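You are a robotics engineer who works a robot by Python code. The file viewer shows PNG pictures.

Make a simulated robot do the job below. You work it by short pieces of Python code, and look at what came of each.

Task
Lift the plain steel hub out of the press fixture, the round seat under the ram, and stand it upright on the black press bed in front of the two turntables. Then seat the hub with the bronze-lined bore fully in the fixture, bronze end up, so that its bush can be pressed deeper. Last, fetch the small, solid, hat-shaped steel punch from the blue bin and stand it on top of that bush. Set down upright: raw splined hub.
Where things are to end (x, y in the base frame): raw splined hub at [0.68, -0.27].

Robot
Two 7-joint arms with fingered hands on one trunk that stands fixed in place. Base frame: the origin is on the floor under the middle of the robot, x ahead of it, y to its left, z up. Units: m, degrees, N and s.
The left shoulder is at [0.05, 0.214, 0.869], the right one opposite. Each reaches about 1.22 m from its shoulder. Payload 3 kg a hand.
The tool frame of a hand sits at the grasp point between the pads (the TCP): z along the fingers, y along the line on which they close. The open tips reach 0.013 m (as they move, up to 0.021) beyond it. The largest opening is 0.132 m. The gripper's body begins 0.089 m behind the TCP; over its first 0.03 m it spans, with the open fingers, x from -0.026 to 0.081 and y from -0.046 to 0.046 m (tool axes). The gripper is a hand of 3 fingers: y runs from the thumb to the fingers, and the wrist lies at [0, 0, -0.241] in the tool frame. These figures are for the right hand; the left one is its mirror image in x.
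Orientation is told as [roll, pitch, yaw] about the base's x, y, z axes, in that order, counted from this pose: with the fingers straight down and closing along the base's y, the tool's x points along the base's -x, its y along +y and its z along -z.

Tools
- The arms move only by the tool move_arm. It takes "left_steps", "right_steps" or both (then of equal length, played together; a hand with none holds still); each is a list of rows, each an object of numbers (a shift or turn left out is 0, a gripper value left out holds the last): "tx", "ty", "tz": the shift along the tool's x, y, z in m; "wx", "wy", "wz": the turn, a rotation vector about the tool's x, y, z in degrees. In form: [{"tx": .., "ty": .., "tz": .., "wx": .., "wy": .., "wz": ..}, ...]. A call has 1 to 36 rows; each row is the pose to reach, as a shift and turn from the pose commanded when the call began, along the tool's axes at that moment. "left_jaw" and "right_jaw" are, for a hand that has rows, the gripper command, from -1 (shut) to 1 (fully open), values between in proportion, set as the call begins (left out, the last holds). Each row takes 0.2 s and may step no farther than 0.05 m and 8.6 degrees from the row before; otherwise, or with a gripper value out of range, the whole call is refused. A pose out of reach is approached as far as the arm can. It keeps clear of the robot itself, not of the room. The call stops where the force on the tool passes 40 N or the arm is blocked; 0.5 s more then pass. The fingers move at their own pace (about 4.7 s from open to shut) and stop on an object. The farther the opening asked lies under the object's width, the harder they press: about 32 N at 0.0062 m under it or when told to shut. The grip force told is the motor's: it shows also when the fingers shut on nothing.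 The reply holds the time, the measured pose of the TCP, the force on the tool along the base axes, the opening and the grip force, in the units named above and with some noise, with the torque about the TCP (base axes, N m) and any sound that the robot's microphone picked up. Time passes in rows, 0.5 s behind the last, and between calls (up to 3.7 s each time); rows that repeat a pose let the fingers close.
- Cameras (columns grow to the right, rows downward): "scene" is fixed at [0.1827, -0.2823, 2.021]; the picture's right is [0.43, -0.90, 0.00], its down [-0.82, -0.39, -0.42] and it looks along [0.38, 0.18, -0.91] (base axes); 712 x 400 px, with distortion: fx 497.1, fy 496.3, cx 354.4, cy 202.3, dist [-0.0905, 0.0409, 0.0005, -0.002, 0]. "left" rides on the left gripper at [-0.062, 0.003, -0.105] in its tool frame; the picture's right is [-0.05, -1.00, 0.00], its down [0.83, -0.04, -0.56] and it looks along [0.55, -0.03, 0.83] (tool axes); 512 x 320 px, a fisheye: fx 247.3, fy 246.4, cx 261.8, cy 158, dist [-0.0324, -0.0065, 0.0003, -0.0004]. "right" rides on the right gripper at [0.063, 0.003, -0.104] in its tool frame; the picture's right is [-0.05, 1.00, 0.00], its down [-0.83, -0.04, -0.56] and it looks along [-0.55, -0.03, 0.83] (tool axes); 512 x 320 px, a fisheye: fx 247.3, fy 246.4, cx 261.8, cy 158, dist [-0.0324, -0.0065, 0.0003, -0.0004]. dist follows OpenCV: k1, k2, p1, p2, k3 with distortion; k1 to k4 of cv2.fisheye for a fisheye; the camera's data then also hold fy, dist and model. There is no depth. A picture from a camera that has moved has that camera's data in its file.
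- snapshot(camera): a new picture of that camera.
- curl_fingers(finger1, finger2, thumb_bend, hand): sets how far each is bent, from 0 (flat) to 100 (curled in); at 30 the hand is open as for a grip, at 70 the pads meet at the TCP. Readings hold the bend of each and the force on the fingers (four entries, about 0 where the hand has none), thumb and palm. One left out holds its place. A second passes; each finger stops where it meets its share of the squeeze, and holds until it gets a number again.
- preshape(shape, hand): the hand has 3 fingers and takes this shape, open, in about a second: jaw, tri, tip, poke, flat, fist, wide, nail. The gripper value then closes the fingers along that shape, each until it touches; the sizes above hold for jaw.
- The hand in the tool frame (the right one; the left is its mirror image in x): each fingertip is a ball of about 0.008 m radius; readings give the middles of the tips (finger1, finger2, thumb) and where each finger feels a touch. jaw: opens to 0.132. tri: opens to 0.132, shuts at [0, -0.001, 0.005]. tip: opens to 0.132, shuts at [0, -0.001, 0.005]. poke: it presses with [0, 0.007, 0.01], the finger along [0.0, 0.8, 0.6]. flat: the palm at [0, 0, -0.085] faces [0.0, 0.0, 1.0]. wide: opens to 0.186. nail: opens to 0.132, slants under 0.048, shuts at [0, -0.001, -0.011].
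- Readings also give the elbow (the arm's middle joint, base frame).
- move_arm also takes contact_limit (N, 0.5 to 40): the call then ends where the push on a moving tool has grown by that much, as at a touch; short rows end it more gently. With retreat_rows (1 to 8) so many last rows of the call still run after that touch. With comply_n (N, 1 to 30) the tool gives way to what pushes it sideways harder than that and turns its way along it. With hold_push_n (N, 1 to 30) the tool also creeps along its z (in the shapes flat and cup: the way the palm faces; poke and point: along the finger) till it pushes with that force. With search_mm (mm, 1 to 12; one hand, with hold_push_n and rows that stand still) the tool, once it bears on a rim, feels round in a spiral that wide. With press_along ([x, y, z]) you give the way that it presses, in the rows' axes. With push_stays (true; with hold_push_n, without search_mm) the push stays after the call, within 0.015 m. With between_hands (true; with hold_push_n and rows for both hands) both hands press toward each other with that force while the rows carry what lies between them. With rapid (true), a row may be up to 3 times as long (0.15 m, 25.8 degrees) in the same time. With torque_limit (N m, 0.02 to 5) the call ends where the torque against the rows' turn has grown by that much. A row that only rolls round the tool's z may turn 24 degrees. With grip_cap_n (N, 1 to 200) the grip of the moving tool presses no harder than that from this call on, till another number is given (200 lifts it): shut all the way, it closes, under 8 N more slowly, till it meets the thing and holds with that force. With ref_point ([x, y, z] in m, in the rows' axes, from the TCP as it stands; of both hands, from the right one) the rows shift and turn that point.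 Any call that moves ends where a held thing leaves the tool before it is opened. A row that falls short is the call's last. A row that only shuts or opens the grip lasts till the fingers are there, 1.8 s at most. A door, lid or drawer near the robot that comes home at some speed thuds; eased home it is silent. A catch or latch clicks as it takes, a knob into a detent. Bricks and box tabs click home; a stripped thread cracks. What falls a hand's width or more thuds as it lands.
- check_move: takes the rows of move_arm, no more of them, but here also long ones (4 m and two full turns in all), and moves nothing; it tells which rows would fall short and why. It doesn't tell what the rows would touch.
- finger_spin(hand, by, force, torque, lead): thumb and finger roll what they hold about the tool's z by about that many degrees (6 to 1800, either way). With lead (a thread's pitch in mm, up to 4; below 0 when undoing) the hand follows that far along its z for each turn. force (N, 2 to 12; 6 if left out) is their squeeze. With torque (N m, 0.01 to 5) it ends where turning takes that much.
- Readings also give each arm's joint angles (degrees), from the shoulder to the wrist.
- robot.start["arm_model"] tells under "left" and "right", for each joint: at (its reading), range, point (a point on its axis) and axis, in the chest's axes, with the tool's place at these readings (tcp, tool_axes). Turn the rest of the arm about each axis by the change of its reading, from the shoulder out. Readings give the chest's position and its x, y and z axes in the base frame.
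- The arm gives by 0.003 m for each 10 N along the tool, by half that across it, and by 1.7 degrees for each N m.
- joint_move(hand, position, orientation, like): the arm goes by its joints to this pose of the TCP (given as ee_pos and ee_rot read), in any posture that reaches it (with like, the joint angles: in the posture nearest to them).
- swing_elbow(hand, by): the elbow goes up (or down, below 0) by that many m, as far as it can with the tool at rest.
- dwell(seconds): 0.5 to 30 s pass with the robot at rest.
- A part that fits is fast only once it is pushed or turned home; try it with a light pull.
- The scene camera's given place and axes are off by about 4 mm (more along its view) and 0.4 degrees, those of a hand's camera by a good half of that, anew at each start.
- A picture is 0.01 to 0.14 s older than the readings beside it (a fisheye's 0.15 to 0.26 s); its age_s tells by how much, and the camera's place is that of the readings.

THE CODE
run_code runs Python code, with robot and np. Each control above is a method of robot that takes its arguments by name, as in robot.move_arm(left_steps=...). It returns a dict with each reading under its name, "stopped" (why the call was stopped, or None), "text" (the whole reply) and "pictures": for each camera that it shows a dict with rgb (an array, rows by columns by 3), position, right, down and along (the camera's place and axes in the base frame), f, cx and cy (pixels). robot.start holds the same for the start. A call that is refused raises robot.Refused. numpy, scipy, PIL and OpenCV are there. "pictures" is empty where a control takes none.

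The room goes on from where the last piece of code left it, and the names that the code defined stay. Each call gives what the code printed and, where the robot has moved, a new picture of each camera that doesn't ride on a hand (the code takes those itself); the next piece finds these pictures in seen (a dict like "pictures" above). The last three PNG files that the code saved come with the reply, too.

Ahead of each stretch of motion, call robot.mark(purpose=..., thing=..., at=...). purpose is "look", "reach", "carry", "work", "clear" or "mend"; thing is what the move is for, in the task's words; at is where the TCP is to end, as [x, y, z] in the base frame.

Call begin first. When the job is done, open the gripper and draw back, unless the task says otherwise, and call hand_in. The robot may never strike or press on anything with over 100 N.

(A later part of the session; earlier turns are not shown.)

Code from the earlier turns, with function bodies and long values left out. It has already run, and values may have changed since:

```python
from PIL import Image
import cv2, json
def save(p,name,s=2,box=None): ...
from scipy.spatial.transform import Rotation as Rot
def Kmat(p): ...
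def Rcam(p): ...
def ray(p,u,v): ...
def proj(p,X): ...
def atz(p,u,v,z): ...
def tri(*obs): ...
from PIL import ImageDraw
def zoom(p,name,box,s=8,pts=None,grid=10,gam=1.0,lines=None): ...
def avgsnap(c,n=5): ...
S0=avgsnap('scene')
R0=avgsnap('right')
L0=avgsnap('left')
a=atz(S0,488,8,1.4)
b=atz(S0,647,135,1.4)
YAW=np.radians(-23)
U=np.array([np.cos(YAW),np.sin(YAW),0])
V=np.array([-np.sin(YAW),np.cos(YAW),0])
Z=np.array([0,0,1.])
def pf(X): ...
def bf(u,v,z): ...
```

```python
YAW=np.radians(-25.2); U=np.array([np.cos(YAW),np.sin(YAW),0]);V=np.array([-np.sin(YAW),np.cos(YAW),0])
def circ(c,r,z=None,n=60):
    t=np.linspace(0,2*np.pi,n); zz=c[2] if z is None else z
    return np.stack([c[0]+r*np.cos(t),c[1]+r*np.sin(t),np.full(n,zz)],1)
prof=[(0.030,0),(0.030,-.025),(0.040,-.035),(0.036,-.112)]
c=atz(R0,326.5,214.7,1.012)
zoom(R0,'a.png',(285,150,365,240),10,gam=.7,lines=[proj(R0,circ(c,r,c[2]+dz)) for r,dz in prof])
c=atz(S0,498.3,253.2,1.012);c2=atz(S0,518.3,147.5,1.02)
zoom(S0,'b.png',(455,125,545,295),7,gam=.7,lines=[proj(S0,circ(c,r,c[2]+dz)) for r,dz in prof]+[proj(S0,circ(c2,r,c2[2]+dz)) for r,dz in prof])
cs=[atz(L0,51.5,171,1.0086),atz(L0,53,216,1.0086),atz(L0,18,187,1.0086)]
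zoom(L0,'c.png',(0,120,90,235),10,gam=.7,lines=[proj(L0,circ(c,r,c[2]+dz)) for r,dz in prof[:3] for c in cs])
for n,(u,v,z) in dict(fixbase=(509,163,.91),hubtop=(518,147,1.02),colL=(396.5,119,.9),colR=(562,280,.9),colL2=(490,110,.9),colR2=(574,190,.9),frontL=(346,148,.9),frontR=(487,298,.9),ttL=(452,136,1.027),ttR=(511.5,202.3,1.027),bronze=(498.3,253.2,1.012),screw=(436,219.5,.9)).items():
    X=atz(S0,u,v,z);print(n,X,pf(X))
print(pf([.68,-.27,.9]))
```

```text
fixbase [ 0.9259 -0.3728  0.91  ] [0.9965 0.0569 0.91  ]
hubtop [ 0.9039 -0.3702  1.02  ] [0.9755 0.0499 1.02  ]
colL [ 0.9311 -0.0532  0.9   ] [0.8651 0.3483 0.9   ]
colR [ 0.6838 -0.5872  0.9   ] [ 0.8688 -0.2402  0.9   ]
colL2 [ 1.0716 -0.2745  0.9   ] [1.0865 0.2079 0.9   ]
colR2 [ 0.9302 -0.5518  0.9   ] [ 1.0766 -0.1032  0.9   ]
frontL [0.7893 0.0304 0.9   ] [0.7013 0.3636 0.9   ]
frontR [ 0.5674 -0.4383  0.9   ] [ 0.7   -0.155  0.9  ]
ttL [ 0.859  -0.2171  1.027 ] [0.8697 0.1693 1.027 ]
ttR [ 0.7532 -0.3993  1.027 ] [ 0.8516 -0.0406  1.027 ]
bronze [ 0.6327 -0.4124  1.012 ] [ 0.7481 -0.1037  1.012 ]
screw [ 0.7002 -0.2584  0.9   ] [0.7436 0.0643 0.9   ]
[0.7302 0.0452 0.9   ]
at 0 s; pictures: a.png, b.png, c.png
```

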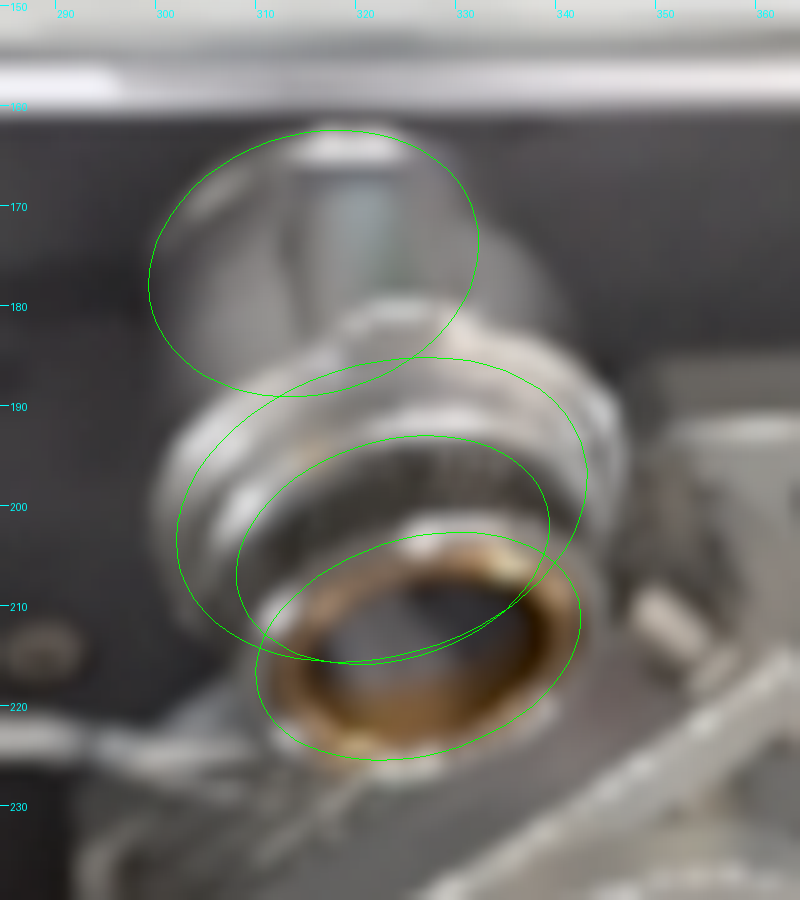

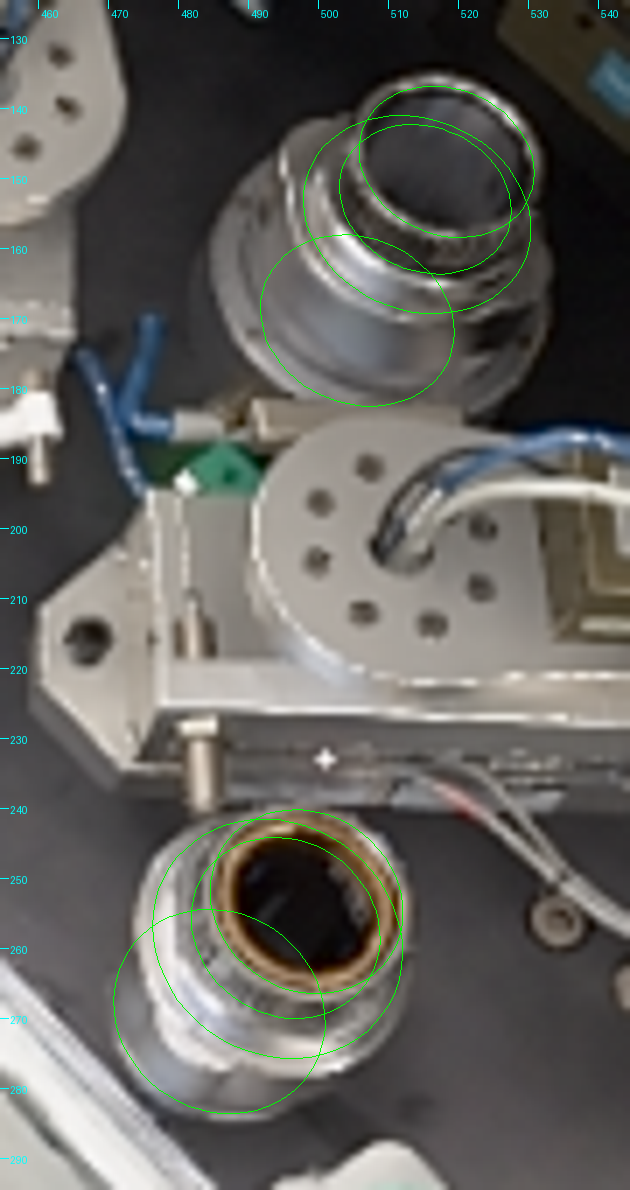

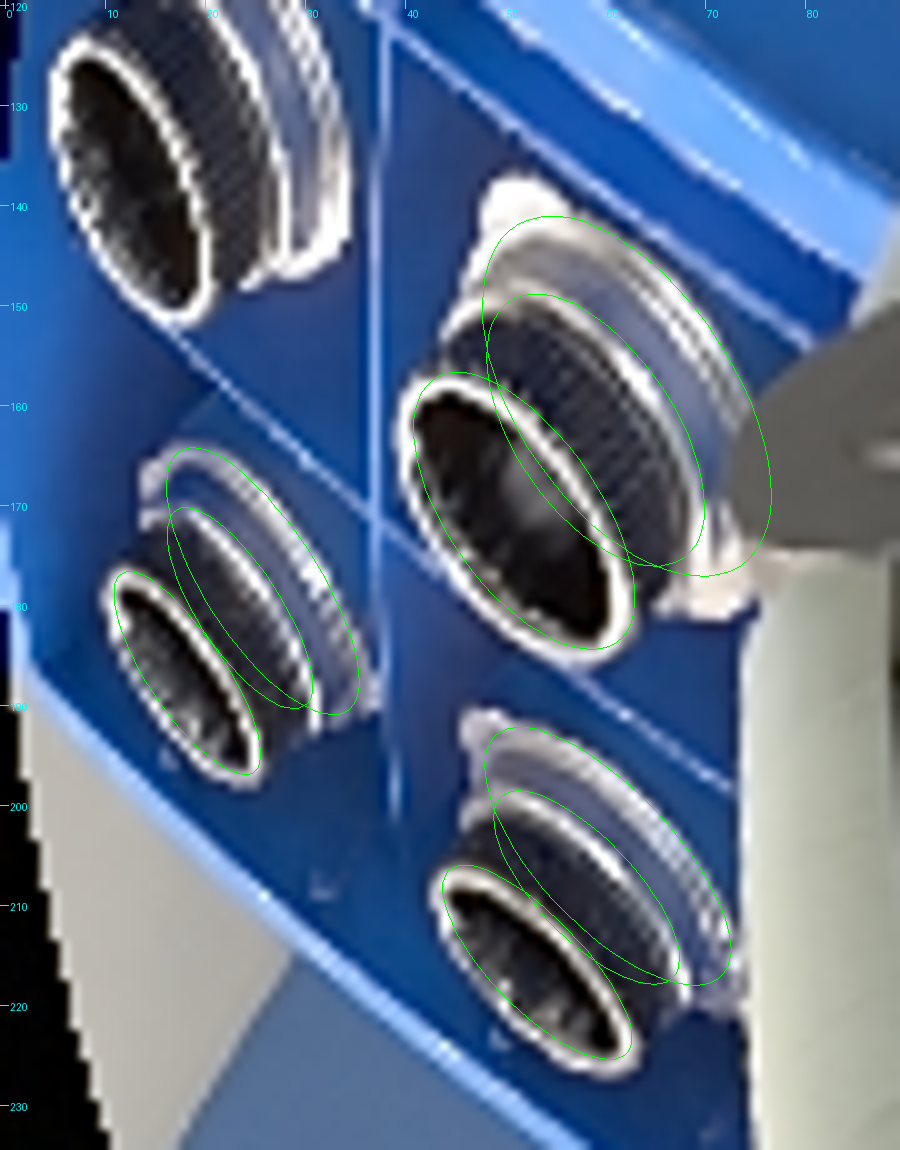

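```python
from scipy.spatial.transform import Slerp
RB=np.diag([-1.,1,-1])
def rpy2R(r): return Rot.from_euler('xyz',r,degrees=True).as_matrix()@RB
def R2rpy(R): return Rot.from_matrix(R@RB).as_euler('xyz',degrees=True)
def ori(tilt,yaw,roll=0): return rpy2R([roll,-tilt,yaw])
CMD={h:(np.array(robot.start[h+'_ee_pos']),rpy2R(robot.start[h+'_ee_rot'])) for h in ['left','right']}
def row(h,p,R,base=None):
    p0,R0_=base or CMD[h]; t=R0_.T@(p-p0); w=Rot.from_matrix(R0_.T@R).as_rotvec(degrees=True)
    return dict(zip(['tx','ty','tz','wx','wy','wz'],map(float,list(t)+list(w))))
def path(h,wps,step=.035,ang=7,smooth=0.03,ease=True):
    # dense polyline through the waypoints, corners rounded, then sampled with eased ends
    pts=[CMD[h]]+[(np.array(p,float),R) for p,R in wps]
    L=[0]
    for (a,Ra),(b,Rb) in zip(pts,pts[1:]):
        L.append(L[-1]+max(np.linalg.norm(b-a)/step,np.degrees(Rot.from_matrix(Ra.T@Rb).magnitude())/ang,1e-3))
    L=np.array(L);Ps=np.array([p for p,_ in pts]);sl=Slerp(L,Rot.from_matrix([R for _,R in pts]))
    pos=lambda s:np.array([np.interp(s,L,Ps[:,i]) for i in range(3)])
    T=L[-1]; n=int(np.ceil(T+(1 if ease and T>1 else 0)))
    w=np.ones(n)
    if ease and n>2: w[0]=w[-1]=.5
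    ss=np.minimum(np.cumsum(w)/w.sum()*T,T);out=[]
    for s in ss:
        r=min(smooth/step,s,T-s)
        out.append((np.mean([pos(x) for x in np.linspace(s-r,s+r,11)],0),sl(s).as_matrix()))
    return out
def show(r,h='left'):
    print('t',r['t'],'stopped:',r['stopped'])
    print(' pos',r[h+'_ee_pos'],'pf',pf(r[h+'_ee_pos']),'rot',r[h+'_ee_rot'])
    for k in ['force','wrist_torque','opening','grasp_force','bend','finger forces','fingertips','joint angles','elbow']: print(' ',k,r.get(h+'_'+k))
    ex=[l for l in r['text'].split('\n') if not l.startswith(('left_','right_','chest','t:'))]
    print(' ',ex,{k:v for k,v in r.items() if k.startswith(h) and k not in robot.start})
LAST=None
def go(wps,h='left',jaw=None,step=.035,ang=7,smooth=.03,hold=0,**kw):
    global LAST
    ps=path(h,wps,step,ang,smooth); ps+= [ps[-1]]*hold
    a={h+'_steps':[row(h,p,R) for p,R in ps]}
    if jaw is not None:a[h+'_jaw']=jaw
    r=robot.move_arm(**a,**kw);LAST=r
    if r['stopped'] or any(k in kw for k in ['comply_n','hold_push_n']): CMD[h]=(np.array(r[h+'_ee_pos']),rpy2R(r[h+'_ee_rot']))
    else: CMD[h]=ps[-1]
    show(r,h);return r
def chk(wps,h='left'):
    r=robot.check_move(**{h+'_steps':[row(h,np.array(p),R) for p,R in wps]});print(r['text'])
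AM=robot.start['arm_model'];CH=np.array([0,0,.954])
def fk(h,q):
    m=AM[h];pts=[np.array(p,float) for p in m['point']]+[np.array(m['tcp'])];ax=[np.array(a,float) for a in m['axis']];R=np.array(m['tool_axes']).T
    for i in range(7):
        M=Rot.from_rotvec(ax[i]*np.radians(q[i]-m['at'][i])).as_matrix()
        for j in range(i+1,8): pts[j]=pts[i]+M@(pts[j]-pts[i])
        for j in range(i+1,7): ax[j]=M@ax[j]
        R=M@R
    return np.array(pts)+CH,R
from scipy.optimize import least_squares
def ik(h,p,R,q0):
    rg=np.array(AM[h]['range']);q0=np.clip(np.array(q0,float),rg[:,0]+.01,rg[:,1]-.01);mul=np.array([1,3,2,4,1,3,1])
    def f(q):
        P_,R_=fk(h,q);return np.r_[(P_[-1]-p)*100,Rot.from_matrix(R_.T@R).as_rotvec()*30,(q-q0)*mul*.001]
    s=least_squares(f,q0,bounds=(rg[:,0],rg[:,1]));return s.x,np.linalg.norm(s.fun[:6])
q=robot.start['left_joint angles']
W=[(bf(.68,.09,1.2),ori(80,-28)),(bf(.93,.055,1.08),ori(45,-28)),(bf(.98,.05,1.01),ori(45,-28)),(bf(.98,.05,1.14),ori(45,-28)),(bf(.74,.05,1.14),ori(45,-28)),(bf(.74,.05,1.0),ori(45,-28)),(bf(.748,-.104,1.0),ori(45,-40))]
chk(W)
for p,R in W:
    q,e=ik('left',p,R,q);print(q.round(1),round(e,3),[pf(x).round(2) for x in fk('left',q)[0][3:7]])
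pp=atz(S0,177.5,262,.92);print('punch',pp)
for tilt in [0,25,35,45]:
  for yaw in [-150,-115,-90,-60,-25,0,30,60]:
    q,e=ik('left',pp+[0,0,.015],ori(tilt,yaw),[15,-5,0,28,0,30,100]);print(tilt,yaw,q.round(0),round(e,2))
```

```text
left hand would fall short: row 2, 3, 4, 5 (row 2: the arm can't take that pose from this posture; short by 0.021 m and 3.0 degrees; another posture of the arm reaches the last pose)
left fingertips at the last pose, as now bent (base frame): [[0.689, -0.364, 1.005], [0.676, -0.353, 0.988], [0.586, -0.472, 0.997]]
[-21.7   7.9 -15.9  19.9  21.4  -1.6  98.3] 0.0 [array([0.24, 0.09, 1.41]), array([0.32, 0.09, 1.39]), array([0.44, 0.1 , 1.24]), array([0.5 , 0.1 , 1.23])]
[-36.1  22.2  -0.4  -2.7  -5.6  23.5  97.4] 9.423 [array([0.4 , 0.13, 1.17]), array([0.46, 0.11, 1.21]), array([0.66, 0.09, 1.21]), array([0.7 , 0.08, 1.17])]
[-35.8  24.2  -0.3  -2.7  -5.3  20.9  97.4] 13.188 [array([0.41, 0.13, 1.13]), array([0.47, 0.12, 1.16]), array([0.66, 0.09, 1.14]), array([0.71, 0.08, 1.11])]
[-35.7  21.3  -0.3  -2.7  -5.1  22.9  96.7] 14.644 [array([0.4 , 0.13, 1.19]), array([0.46, 0.12, 1.23]), array([0.65, 0.09, 1.24]), array([0.7 , 0.09, 1.21])]
[-36.5  13.2  -3.3   8.9  -6.1  20.3 105.7] 0.0 [array([0.32, 0.11, 1.36]), array([0.39, 0.09, 1.38]), array([0.57, 0.06, 1.31]), array([0.61, 0.06, 1.27])]
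[-35.   15.9  -5.6  12.   -8.1  13.6 112.3] 0.0 [array([0.35, 0.1 , 1.3 ]), array([0.42, 0.07, 1.29]), array([0.57, 0.06, 1.17]), array([0.61, 0.06, 1.13])]
[-43.2  18.7  -5.2   6.2  -5.2  18.3 105.5] 0.0 [array([0.35, 0.04, 1.24]), array([0.42, 0.  , 1.25]), array([ 0.58, -0.06,  1.17]), array([ 0.62, -0.07,  1.13])]
punch [0.3311 0.2459 0.92  ]
0 -150 [-13.   9.   6.  36. -50.   4.  -3.] 0.0
0 -115 [-12.   8.   6.  36. -46.   5.  26.] 0.0
0 -90 [-10.   8.   6.  35. -40.   6.  43.] 0.0
0 -60 [ -6.   8.   5.  35. -30.   6.  60.] 0.0
0 -25 [ -0.   8.   3.  34. -16.   7.  78.] 0.0
0 0 [ 4.  9.  1. 34. -5.  7. 90.] 0.0
0 30 [  9.   9.  -1.  34.   7.   7. 105.] 0.0
0 60 [ 14.   8.  -4.  34.  19.   7. 120.] 0.0
25 -150 [ -8.   6.  28.  28. -43.  26. -39.] 0.0
25 -115 [  2.   5.  31.  30. -44.  22. -11.] 0.0
25 -90 [  7.   4.  31.  32. -48.  18.  16.] 0.0
25 -60 [ 10.   8.  17.  36. -40.   3.  43.] 0.0
25 -25 [17. 11. 11. 37. -8. -5. 42.] 2.24
25 0 [ 9. 10.  3. 37. -2. -6. 79.] 4.05
25 30 [ -3.  10.  -9.  37.   7.  -5. 128.] 3.02
25 60 [ -2.  10. -12.  37.  25.  -2. 142.] 0.0
35 -150 [ -6.   8.  28.  26. -36.  28. -49.] 0.0
35 -115 [  5.   6.  33.  28. -38.  25. -22.] 0.0
35 -90 [ 14.   5.  35.  30. -43.  20.   1.] 0.0
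35 -60 [ 16.   7.  26.  36. -54.   6.  45.] 0.0
35 -25 [ 24.  12.  19.  37. -13.  -5.  27.] 3.99
35 0 [12. 11.  6. 37. -3. -8. 72.] 7.22
35 30 [-10.  11. -16.  37.  11.  -6. 142.] 5.26
35 60 [-12.  11. -20.  37.  23.  -2. 163.] 0.0
45 -150 [ -5.  10.  26.  24. -28.  31. -58.] 0.0
45 -115 [  8.   8.  34.  26. -32.  27. -32.] 0.0
45 -90 [ 19.   7.  36.  29. -34.  22. -15.] 0.0
45 -60 [ 27.   7.  36.  34. -47.  11.  20.] 0.0
45 -25 [ 33.  14.  28.  37. -20.  -4.  10.] 4.81
45 0 [ 22.  13.  20.  37.  -9. -10.  41.] 10.0
45 30 [-19.  14. -27.  37.  19.  -6. 165.] 6.58
45 60 [-17.  12. -27.  37.  36.  -0. 163.] 0.0
at 0 s; pictures: scene
```

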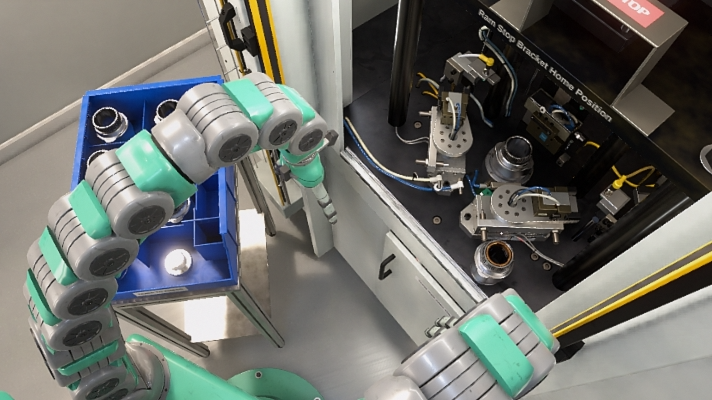

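```python
q=robot.start['right_joint angles']
T=35
W=[(bf(.66,.03,1.2),ori(T,-25)),(bf(.93,.055,1.08),ori(T,-25)),(bf(.98,.05,1.01),ori(T,-25)),(bf(.98,.05,1.14),ori(T,-25)),(bf(.74,.05,1.14),ori(T,-25)),(bf(.74,.05,1.0),ori(T,-25)),(bf(.748,-.104,1.0),ori(T,-25))]
chk(W,'right')
for p,R in W:
    q,e=ik('right',p,R,q);print(q.round(1),round(e,3),[pf(x).round(2) for x in fk('right',q)[0][3:7]])
for tilt in [0,20,35]:
  for yaw in [-25,0,30,60,90]:
    q,e=ik('right',pp+[0,0,.015],ori(tilt,yaw),[-55,10,0,20,0,20,-95]);print(tilt,yaw,q.round(0),round(e,2))
for uv in [(251,146),(248,290),(240,88),(205,300),(170,250)]:
    o,d=ray(R0,*uv);print(uv,[pf(o+d*(u-o@U)/(d@U)).round(3) for u in [.55,.6,.68]])
print('post',pf(atz(S0,535,312,.9)),pf(atz(S0,712,192,1.4)),pf(atz(S0,712,192,1.6)))
print(tri((S0,551,336),(R0,240,85)),pf(tri((S0,551,336),(R0,240,85))[0]))
zoom(S0,'a.png',(240,80,360,240),7,gam=.8)
zoom(S0,'b.png',(380,250,620,400),5,gam=.8)
```

```text
every row is in reach
right fingertips at the last pose, as now bent (base frame): [[0.657, -0.343, 0.989], [0.675, -0.351, 1.003], [0.602, -0.482, 0.997]]
[  7.5   2.1  -9.8  18.1   5.5  22.7 -65.1] 0.0 [array([ 0.28, -0.04,  1.46]), array([ 0.35, -0.01,  1.48]), array([0.52, 0.03, 1.4 ]), array([0.56, 0.03, 1.35])]
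[  5.9  18.8  -1.2  -1.3 -10.6  30.4 -72.9] 3.772 [array([ 0.51, -0.03,  1.2 ]), array([ 0.56, -0.01,  1.25]), array([0.75, 0.04, 1.26]), array([0.79, 0.04, 1.21])]
[  7.4  21.   -0.9  -1.3  -9.7  27.3 -73.5] 6.477 [array([ 0.52, -0.04,  1.15]), array([ 0.58, -0.02,  1.19]), array([0.77, 0.02, 1.18]), array([0.81, 0.03, 1.14])]
[  7.7  17.8  -1.   -1.3  -9.3  29.5 -75. ] 8.601 [array([ 0.51, -0.05,  1.22]), array([ 0.56, -0.03,  1.27]), array([0.75, 0.02, 1.29]), array([0.79, 0.02, 1.25])]
[  4.2   7.1  -5.9  15.1  -5.1  22.3 -61. ] 0.0 [array([ 0.37, -0.03,  1.41]), array([0.44, 0.  , 1.42]), array([0.6 , 0.05, 1.34]), array([0.64, 0.05, 1.29])]
[  5.4  10.2  -9.   18.2  -4.2  15.1 -54.8] 0.0 [array([ 0.4 , -0.  ,  1.36]), array([0.47, 0.03, 1.34]), array([0.6 , 0.05, 1.2 ]), array([0.64, 0.05, 1.15])]
[ 15.2   9.2  -0.8  20.9  -8.6  11.5 -73.5] 0.0 [array([ 0.43, -0.12,  1.39]), array([ 0.5 , -0.1 ,  1.36]), array([ 0.61, -0.1 ,  1.2 ]), array([ 0.64, -0.1 ,  1.15])]
0 -25 [-54.  12.  -4.  17.   7.  26.  -8.] 0.0
0 0 [-55.  12.  -3.  17.   5.  26. -32.] 0.0
0 30 [-57.  12.  -2.  17.   3.  26. -62.] 0.0
0 60 [-58.  12.  -1.  17.   1.  26. -91.] 0.0
0 90 [ -60.   12.    1.   17.   -1.   26. -121.] 0.0
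20 -25 [-59.  12. -11.  17.  -2.  26.   8.] 0.0
20 0 [-57.  11. -13.  19.   3.  21. -19.] 0.0
20 30 [-56.  10. -10.  22.   7.  16. -55.] 0.0
20 60 [-58.  10.  -0.  23.   2.  13. -93.] 0.0
20 90 [ -59.   10.    9.   22.   -3.   16. -130.] 0.0
35 -25 [-63.  13. -15.  17. -10.  27.  19.] 0.0
35 0 [-59.  10. -22.  20.   2.  19.  -5.] 0.0
35 30 [-55.   9. -20.  24.  18.   9. -51.] 0.0
35 60 [-58.  10.   1.  26.   1.   4. -94.] 0.0
35 90 [ -61.    9.   20.   24.  -13.   10. -137.] 0.0
(251, 146) [array([ 0.55 , -0.224,  1.1  ]), array([ 0.6  , -0.229,  1.016]), array([ 0.68 , -0.237,  0.883])]
(248, 290) [array([ 0.55 , -0.221,  1.247]), array([ 0.6  , -0.225,  1.224]), array([ 0.68 , -0.231,  1.186])]
(240, 88) [array([ 0.55, -0.25,  0.91]), array([ 0.6  , -0.265,  0.75 ]), array([ 0.68 , -0.289,  0.494])]
(205, 300) [array([ 0.55 , -0.244,  1.255]), array([ 0.6  , -0.257,  1.234]), array([ 0.68 , -0.277,  1.202])]
(170, 250) [array([ 0.55 , -0.271,  1.223]), array([ 0.6  , -0.295,  1.189]), array([ 0.68 , -0.332,  1.136])]
post [ 0.7621 -0.2498  0.9   ] [ 0.8828 -0.2703  1.4   ] [ 0.6904 -0.2405  1.6   ]
(array([-0.0241, -0.0914,  2.6728]), [0.0074, 0.0074]) [ 0.0171 -0.0929  2.6728]
at 0 s; pictures: scene, a.png, b.png
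```

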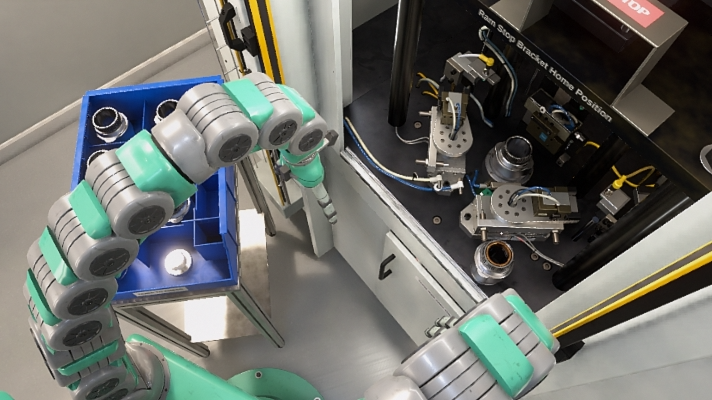

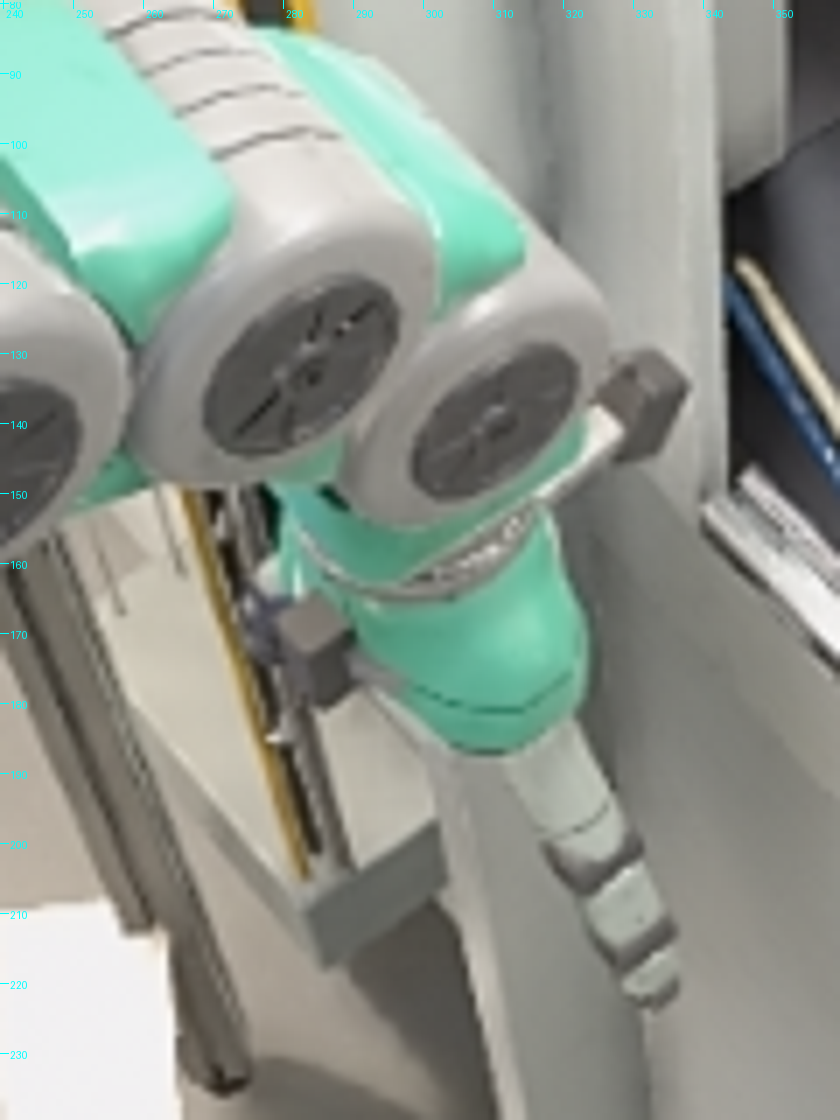

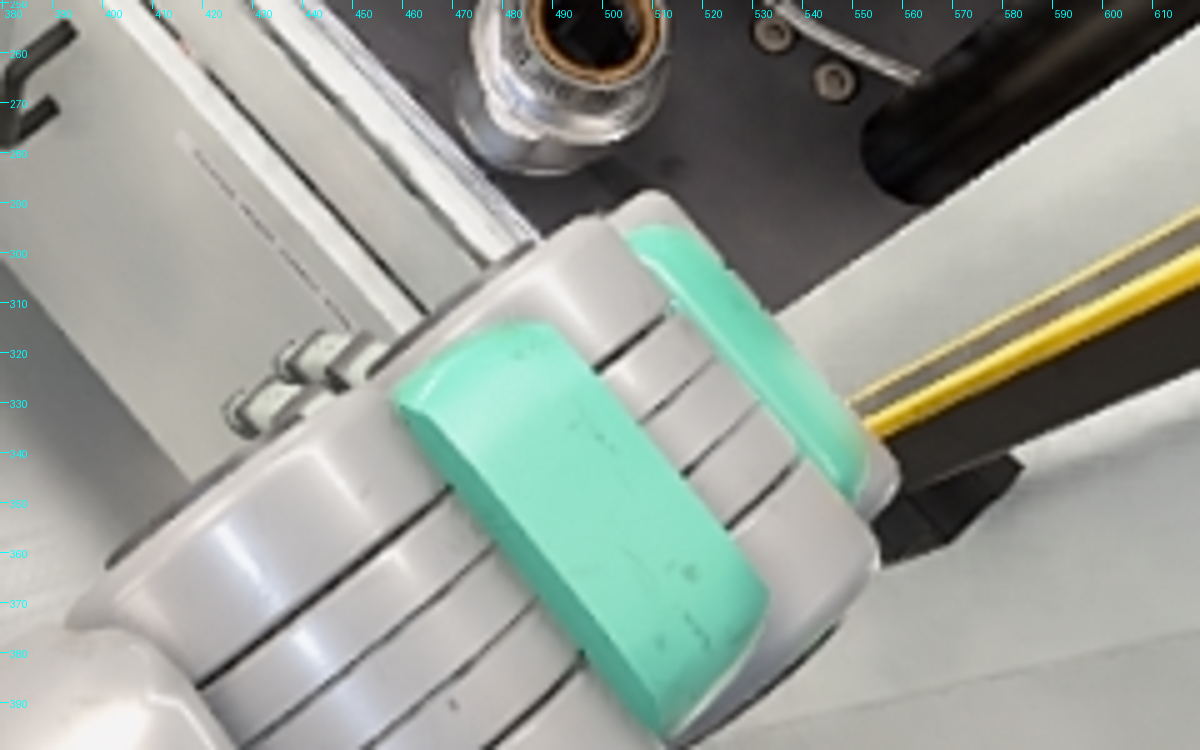

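```python
pL,RL=CMD['left']
print(proj(S0,L0['position']),proj(S0,[pL+RL@np.array(t) for t in [[0,-.0744,.004],[0,.0747,.005],[0,0,-.089],[0,0,-.138],[0,0,-.181],[0,0,-.241]]]))
for uv in [(331,137),(284,172),(297,178),(317,151)]:
    print(uv,[(RL.T@(atz(S0,*uv,z)-pL)).round(3) for z in [1.22,1.25,1.28,1.31]])
pR,RR=CMD['right']
print(proj(S0,[pR+RR@np.array(t) for t in [[0.012,.0744,.004],[-.012,.0747,.005]]]))
print(proj(R0,[pR+RR@np.array(t) for t in [[0.012,.0744,.005],[-.012,.0744,.005],[0,-.0747,.004]]]))
print(proj(L0,[pL+RL@np.array(t) for t in [[0.012,.0744,.005],[-.012,.0744,.005],[0,-.0747,.004]]]))
zoom(R0,'a.png',(60,60,480,320),3,gam=.7,grid=20,pts=proj(R0,[pR+RR@np.array(t) for t in [[0.012,.0744,.005],[-.012,.0744,.005],[0,-.0747,.004]]]))
```

```text
[[324.8067 144.1914]] [[330.2875 218.595 ]
 [282.4628 168.4176]
 [301.2388 170.1518]
 [298.4961 156.4367]
 [295.8517 143.1904]
 [291.7284 122.4914]]
(331, 137) [array([-0.091,  0.024, -0.076]), array([-0.08 ,  0.009, -0.106]), array([-0.068, -0.006, -0.136]), array([-0.056, -0.022, -0.166])]
(284, 172) [array([ 0.023,  0.024, -0.076]), array([ 0.03 ,  0.009, -0.106]), array([ 0.037, -0.006, -0.136]), array([ 0.044, -0.022, -0.166])]
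(297, 178) [array([ 0.013, -0.001, -0.076]), array([ 0.02 , -0.016, -0.106]), array([ 0.028, -0.03 , -0.136]), array([ 0.035, -0.045, -0.166])]
(317, 151) [array([-0.051,  0.018, -0.076]), array([-0.041,  0.003, -0.106]), array([-0.031, -0.012, -0.136]), array([-0.021, -0.027, -0.166])]
[[428.1774 331.4057]
 [438.2099 321.646 ]]
[[400.8066 119.2516]
 [392.0888 156.1888]
 [132.5325 150.8591]]
[[137.0472 151.3053]
 [129.0453 114.1051]
 [393.7803 145.8469]]
at 0 s; pictures: a.png
```

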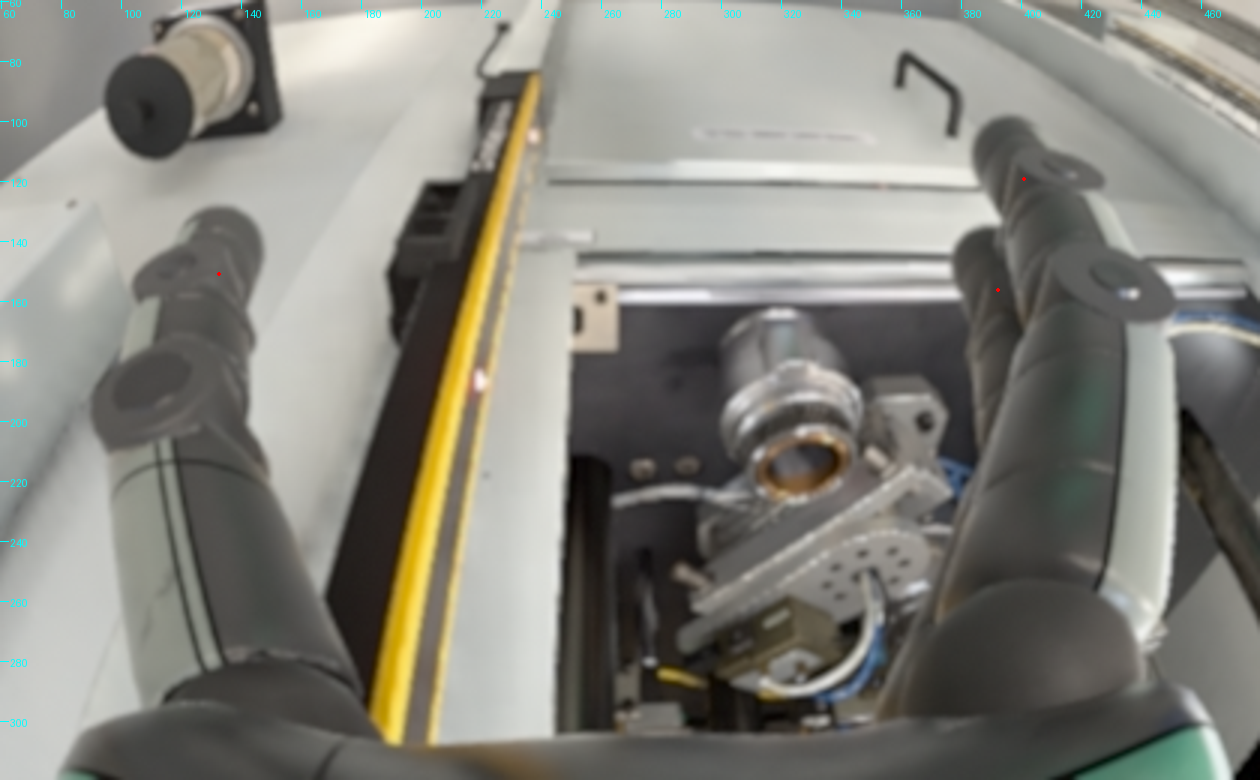

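```python
H='right'
robot.mark(purpose='reach',thing='plain steel hub (raw splined hub)',at=[0.905,-0.370,1.01])
r=go([(bf(.52,-.07,1.2),ori(16,-24)),(bf(.65,.03,1.2),ori(35,-25.2))],H,jaw=0.5,step=.04,smooth=.06)
R1=avgsnap('right');S1=avgsnap('scene')
zoom(R1,'a.png',(60,0,460,320),4,gam=.6,grid=20)
```

```text
t 2.3 stopped: None
 pos [0.6006, -0.25, 1.2001] pf [0.6499 0.0295 1.2001] rot [0.0, -34.6, -25.3]
  force [0.0, -0.1, 0.6]
  wrist_torque [0.02, -0.01, 0.0]
  opening 0.0967
  grasp_force 0.1
  bend [40.0, 40.0, 41.0]
  finger forces [0.0, 0.0, 0.0, 0.0, 0.1, 0.1]
  fingertips [[0.0115, 0.0574, 0.0053], [-0.0121, 0.0565, 0.0052], [-0.0002, -0.0585, 0.0034]]
  joint angles [10.6, -0.5, -12.6, 22.6, 15.5, 19.3, -72.7]
  elbow [0.2097, -0.1316, 1.463]
  ["right joints allow a turn about the tool's z of: [270.0, -130.0]"] {"right joints allow a turn about the tool's z of": [270.0, -130.0]}
at 2 s; pictures: scene, a.png
```

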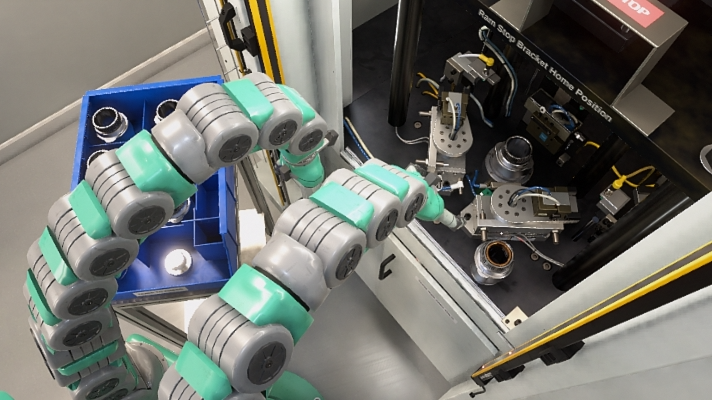

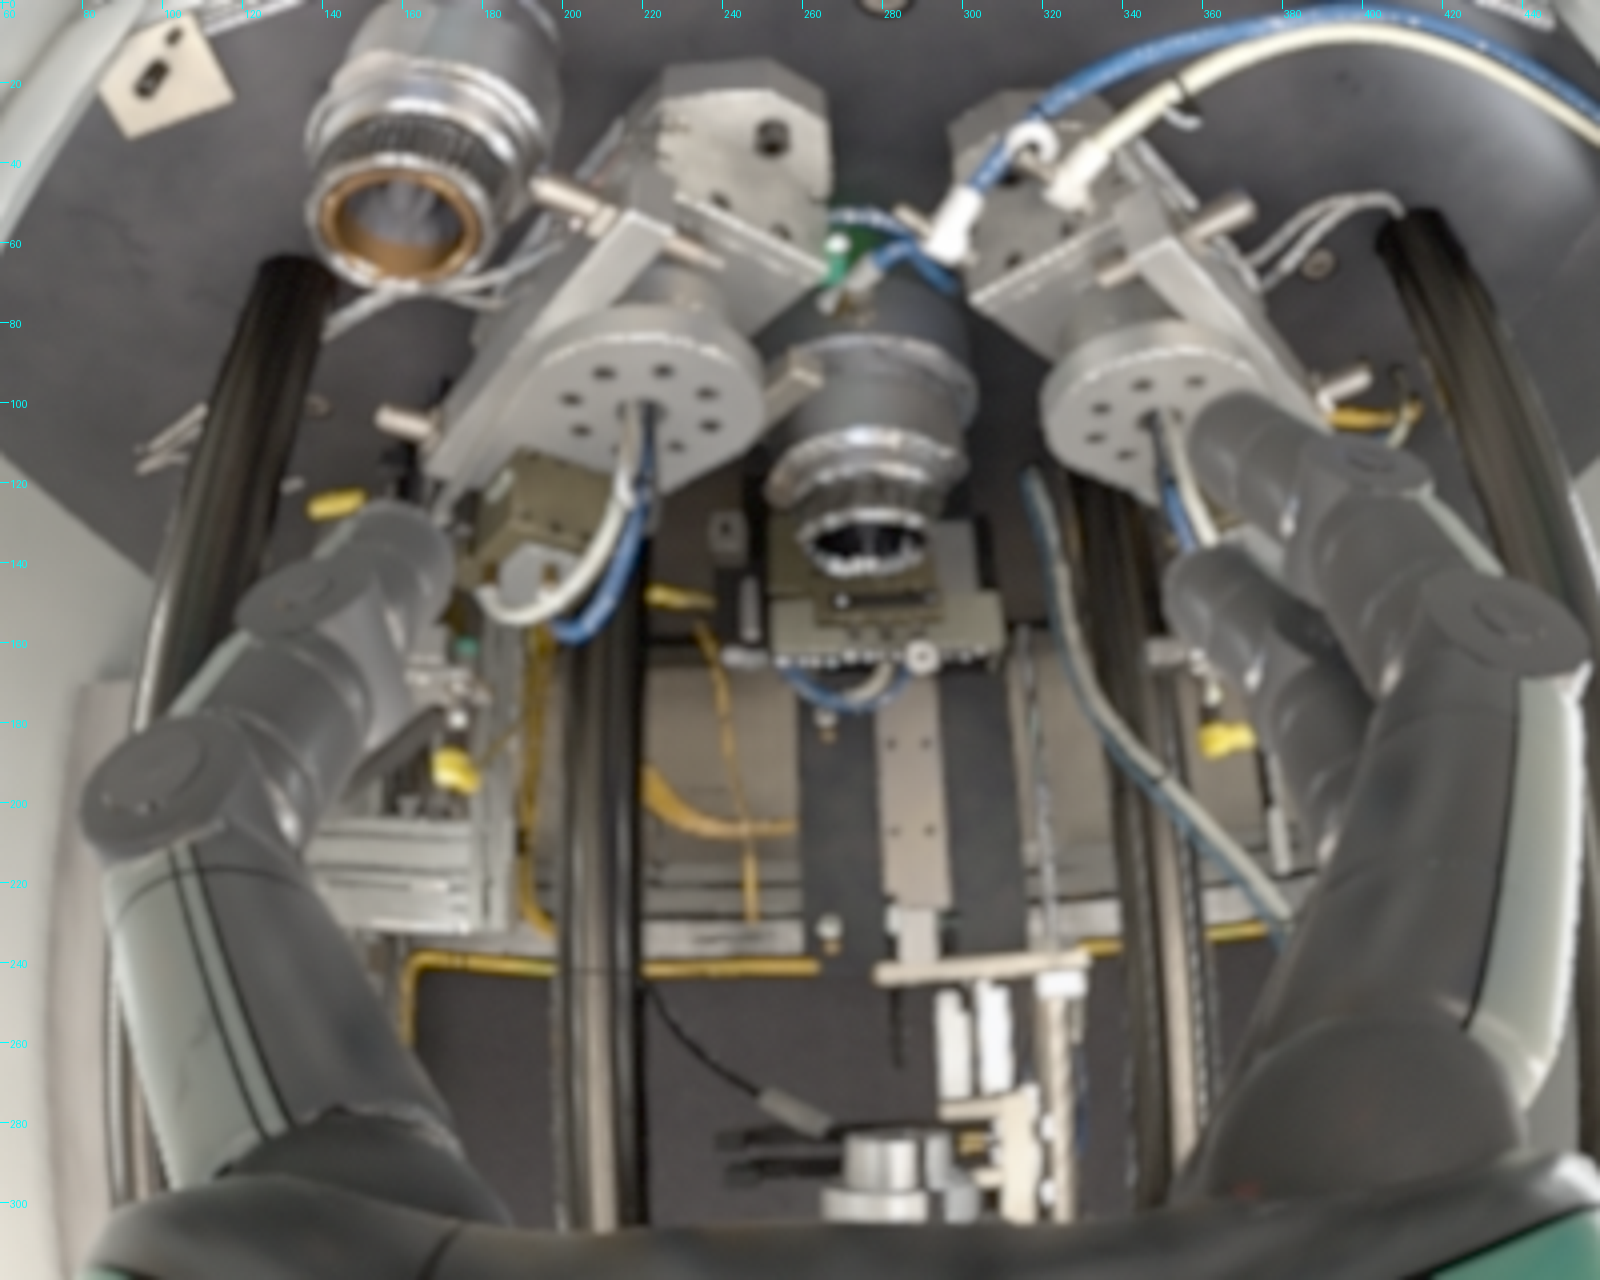

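```python
def T_(n,*o):
    X,e=tri(*o);print(n,X,'pf',pf(X),e);return X
def atu(p,u,v,uu):
    o,d=ray(p,u,v);return o+d*(uu-o@U)/(d@U)
hub=T_('raw top',(S0,518.3,147.3),(R1,276,134.8))
T_('bronze',(S0,498.3,253.2),(R0,326.5,214.7),(R1,159.5,55.5))
T_('bronze RR',(R0,326.5,214.7),(R1,159.5,55.5))
T_('ttR',(S0,511.5,202.3),(R0,347.5,251),(R1,219.5,101.5))
T_('ttL',(S0,452,136),(R1,349,104))
T_('hole',(S0,467,215.7),(R0,367.8,199.5),(R1,252.5,33.5))
T_('washer',(S0,541.7,108.7),(R1,290,163.5))
T_('cornerL',(S0,465,169),(R1,302,74))
T_('cornerR',(S0,476,195),(R1,266,68))
T_('white elbow',(S0,460,183),(R1,296,61))
T_('white ring',(S0,437,186),(R1,317,35))
T_('white2',(S0,438,177),(R1,326,48))
T_('tie',(S0,414,175),(R1,354,21))
T_('screw',(S0,436,219.5),(R1,281,-2))
T_('hoseR',(S0,537,186.5),(R1,205,158))
T_('plateR',(S0,459.5,211),(R1,262,27));T_('plateR2',(S0,459.5,222),(R1,250,21.5));T_('plateR3',(S0,472,234),(R1,225,22))
for uu in [.95,.98,1.01]: print('ram',pf(atu(R1,283,283,uu)),pf(atu(R1,270,290,uu)),pf(atu(R1,297,290,uu)),pf(atu(R1,305,241,uu)))
zoom(R1,'a.png',(235,60,320,155),12,gam=.6,lines=[proj(R1,circ(hub,r,hub[2]+dz)) for r,dz in [(.032,0),(.033,-.022),(.044,-.038)]])
zoom(R1,'b.png',(120,0,215,85),12,gam=.6)
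```

```text
raw top [ 0.8929 -0.3687  1.0357] pf [0.9649 0.0465 1.0357] [0.0012, 0.0012]
bronze [ 0.6305 -0.4107  1.0167] pf [ 0.7453 -0.1031  1.0167] [0.0011, 0.0031, 0.0023]
bronze RR [ 0.6296 -0.4096  1.0176] pf [ 0.7441 -0.1025  1.0176] [0.0026, 0.0026]
ttR [ 0.7518 -0.3979  1.0295] pf [ 0.8496 -0.0399  1.0295] [0.0011, 0.0023, 0.0017]
ttL [ 0.8541 -0.2173  1.0342] pf [0.8654 0.167  1.0342] [0.0003, 0.0003]
hole [ 0.7224 -0.3212  0.9393] pf [0.7904 0.017  0.9393] [0.0019, 0.0044, 0.0028]
washer [ 1.0088 -0.3871  1.0548] pf [1.0776 0.0793 1.0548] [0.0008, 0.0008]
cornerL [ 0.816  -0.2772  0.9783] pf [0.8564 0.0966 0.9783] [0.0023, 0.0023]
cornerR [ 0.7576 -0.3207  0.9913] pf [0.822  0.0324 0.9913] [0.0022, 0.0022]
white elbow [ 0.7757 -0.2764  0.9811] pf [0.8196 0.0802 0.9811] [0.0013, 0.0013]
white ring [ 0.7535 -0.2299  0.9634] pf [0.7797 0.1128 0.9634] [0.0001, 0.0001]
white2 [ 0.7664 -0.224   0.9832] pf [0.7888 0.1237 0.9832] [0.0005, 0.0005]
tie [ 0.7771 -0.1648  0.9268] pf [0.7734 0.1818 0.9268] [0.0001, 0.0001]
screw [ 0.6917 -0.2581  0.9218] pf [0.7358 0.0609 0.9218] [0.0016, 0.0016]
hoseR [ 0.7599 -0.426   1.1168] pf [ 0.869  -0.0619  1.1168] [0.0004, 0.0004]
plateR [ 0.7255 -0.3038  0.9365] pf [0.7858 0.034  0.9365] [0.0029, 0.0029]
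plateR2 [ 0.6973 -0.312   0.9457] pf [0.7638 0.0145 0.9457] [0.0002, 0.0002]
plateR3 [ 0.6872 -0.3503  0.9317] pf [ 0.771  -0.0244  0.9317] [0.0003, 0.0003]
ram [0.95   0.0471 1.3078] [0.95   0.0258 1.3191] [0.95   0.0695 1.3216] [0.95   0.0858 1.2387]
ram [0.98   0.0482 1.3119] [0.98   0.0253 1.324 ] [0.98   0.0721 1.3268] [0.98   0.0897 1.2378]
ram [1.01   0.0492 1.3161] [1.01   0.0248 1.329 ] [1.01   0.0748 1.3319] [1.01   0.0935 1.2369]
at 2 s; pictures: a.png, b.png
```

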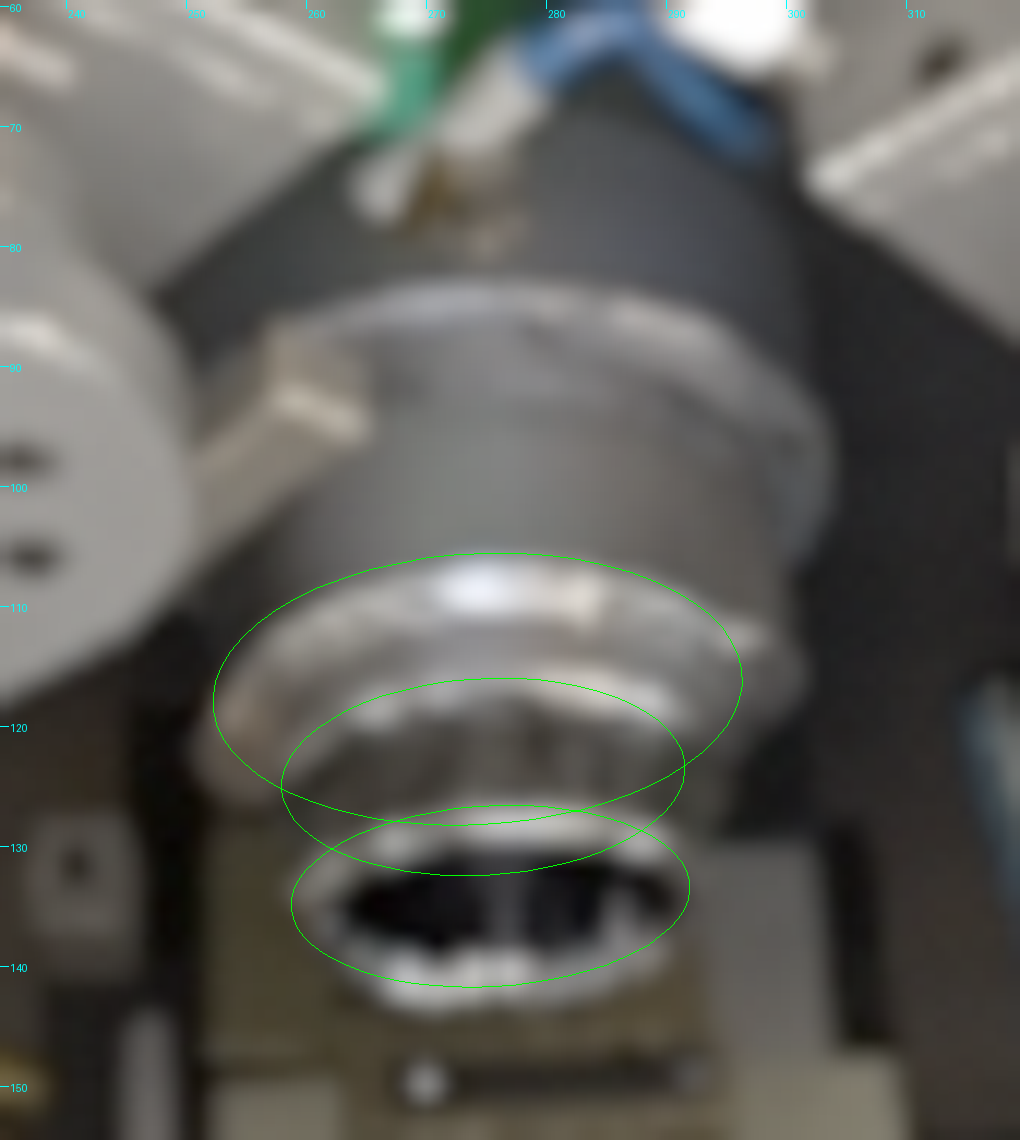

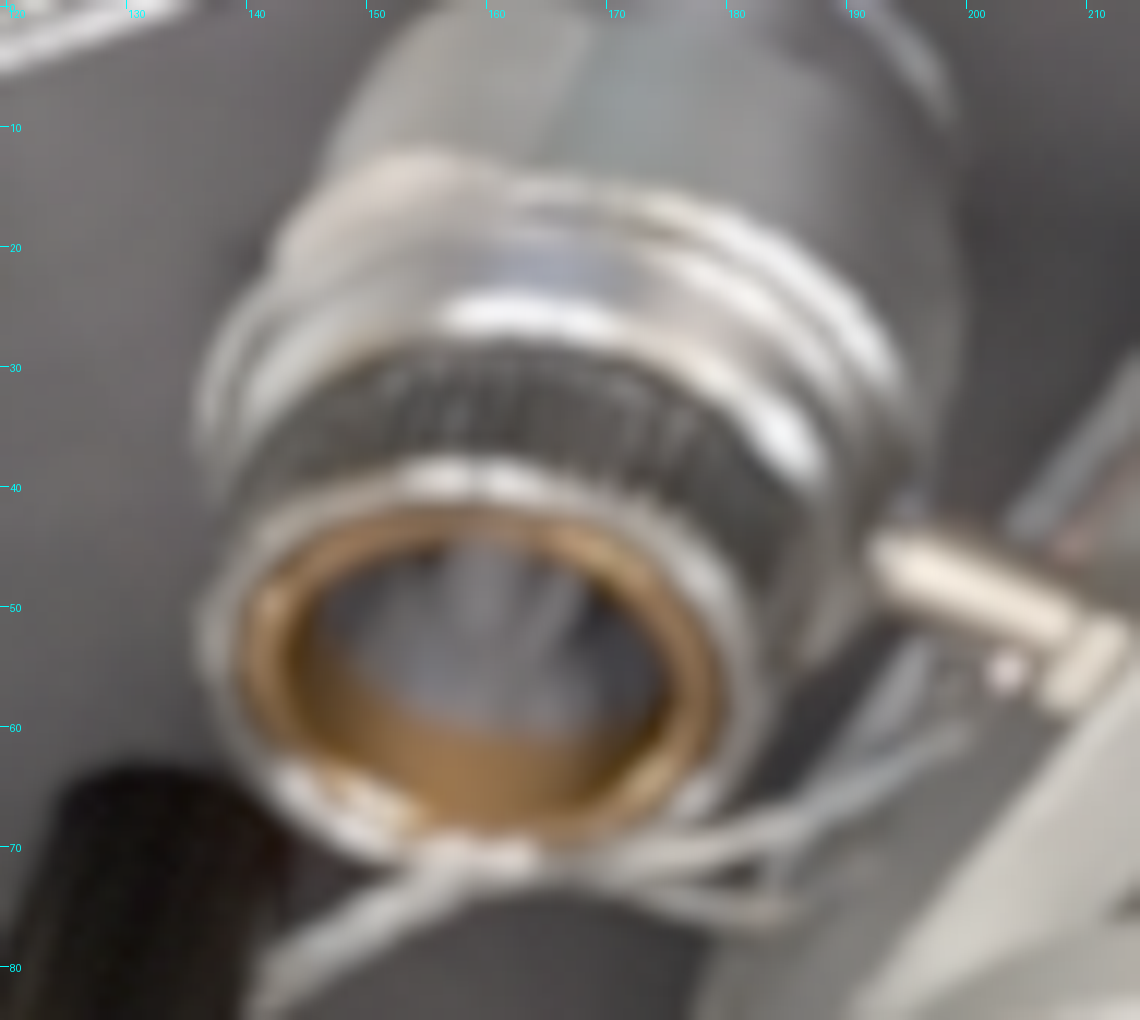

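```python
RG=ori(35,-25.2)
r=go([(bf(.85,.046,1.15),RG),(bf(.925,.047,1.085),RG)],H,step=.04,smooth=.06)
R2=avgsnap('right');S2=avgsnap('scene')
zoom(R2,'a.png',(60,0,460,320),4,gam=.6,grid=20,lines=[proj(R2,circ(hub,r,hub[2]+dz)) for r,dz in [(.032,0)]])
zoom(R2,'b.png',(180,30,350,200),7,gam=.6)
```

```text
t 4.8 stopped: None
 pos [0.8568, -0.3523, 1.0855] pf [0.9253 0.046  1.0855] rot [0.0, -35.2, -25.3]
  force [0.4, 0.1, 0.4]
  wrist_torque [-0.03, -0.01, -0.01]
  opening 0.097
  grasp_force 0.1
  bend [40.0, 40.0, 41.0]
  finger forces [0.1, 0.1, 0.0, 0.0, 0.0, 0.0]
  fingertips [[0.0115, 0.0574, 0.0053], [-0.0121, 0.0565, 0.0052], [-0.0002, -0.0585, 0.0034]]
  joint angles [23.1, 14.0, -11.8, 10.7, 4.6, 19.8, -67.4]
  elbow [0.4577, -0.2482, 1.344]
  ["right joints allow a turn about the tool's z of: [240.0, -100.0]"] {"right joints allow a turn about the tool's z of": [240.0, -100.0]}
at 5 s; pictures: scene, a.png, b.png
```

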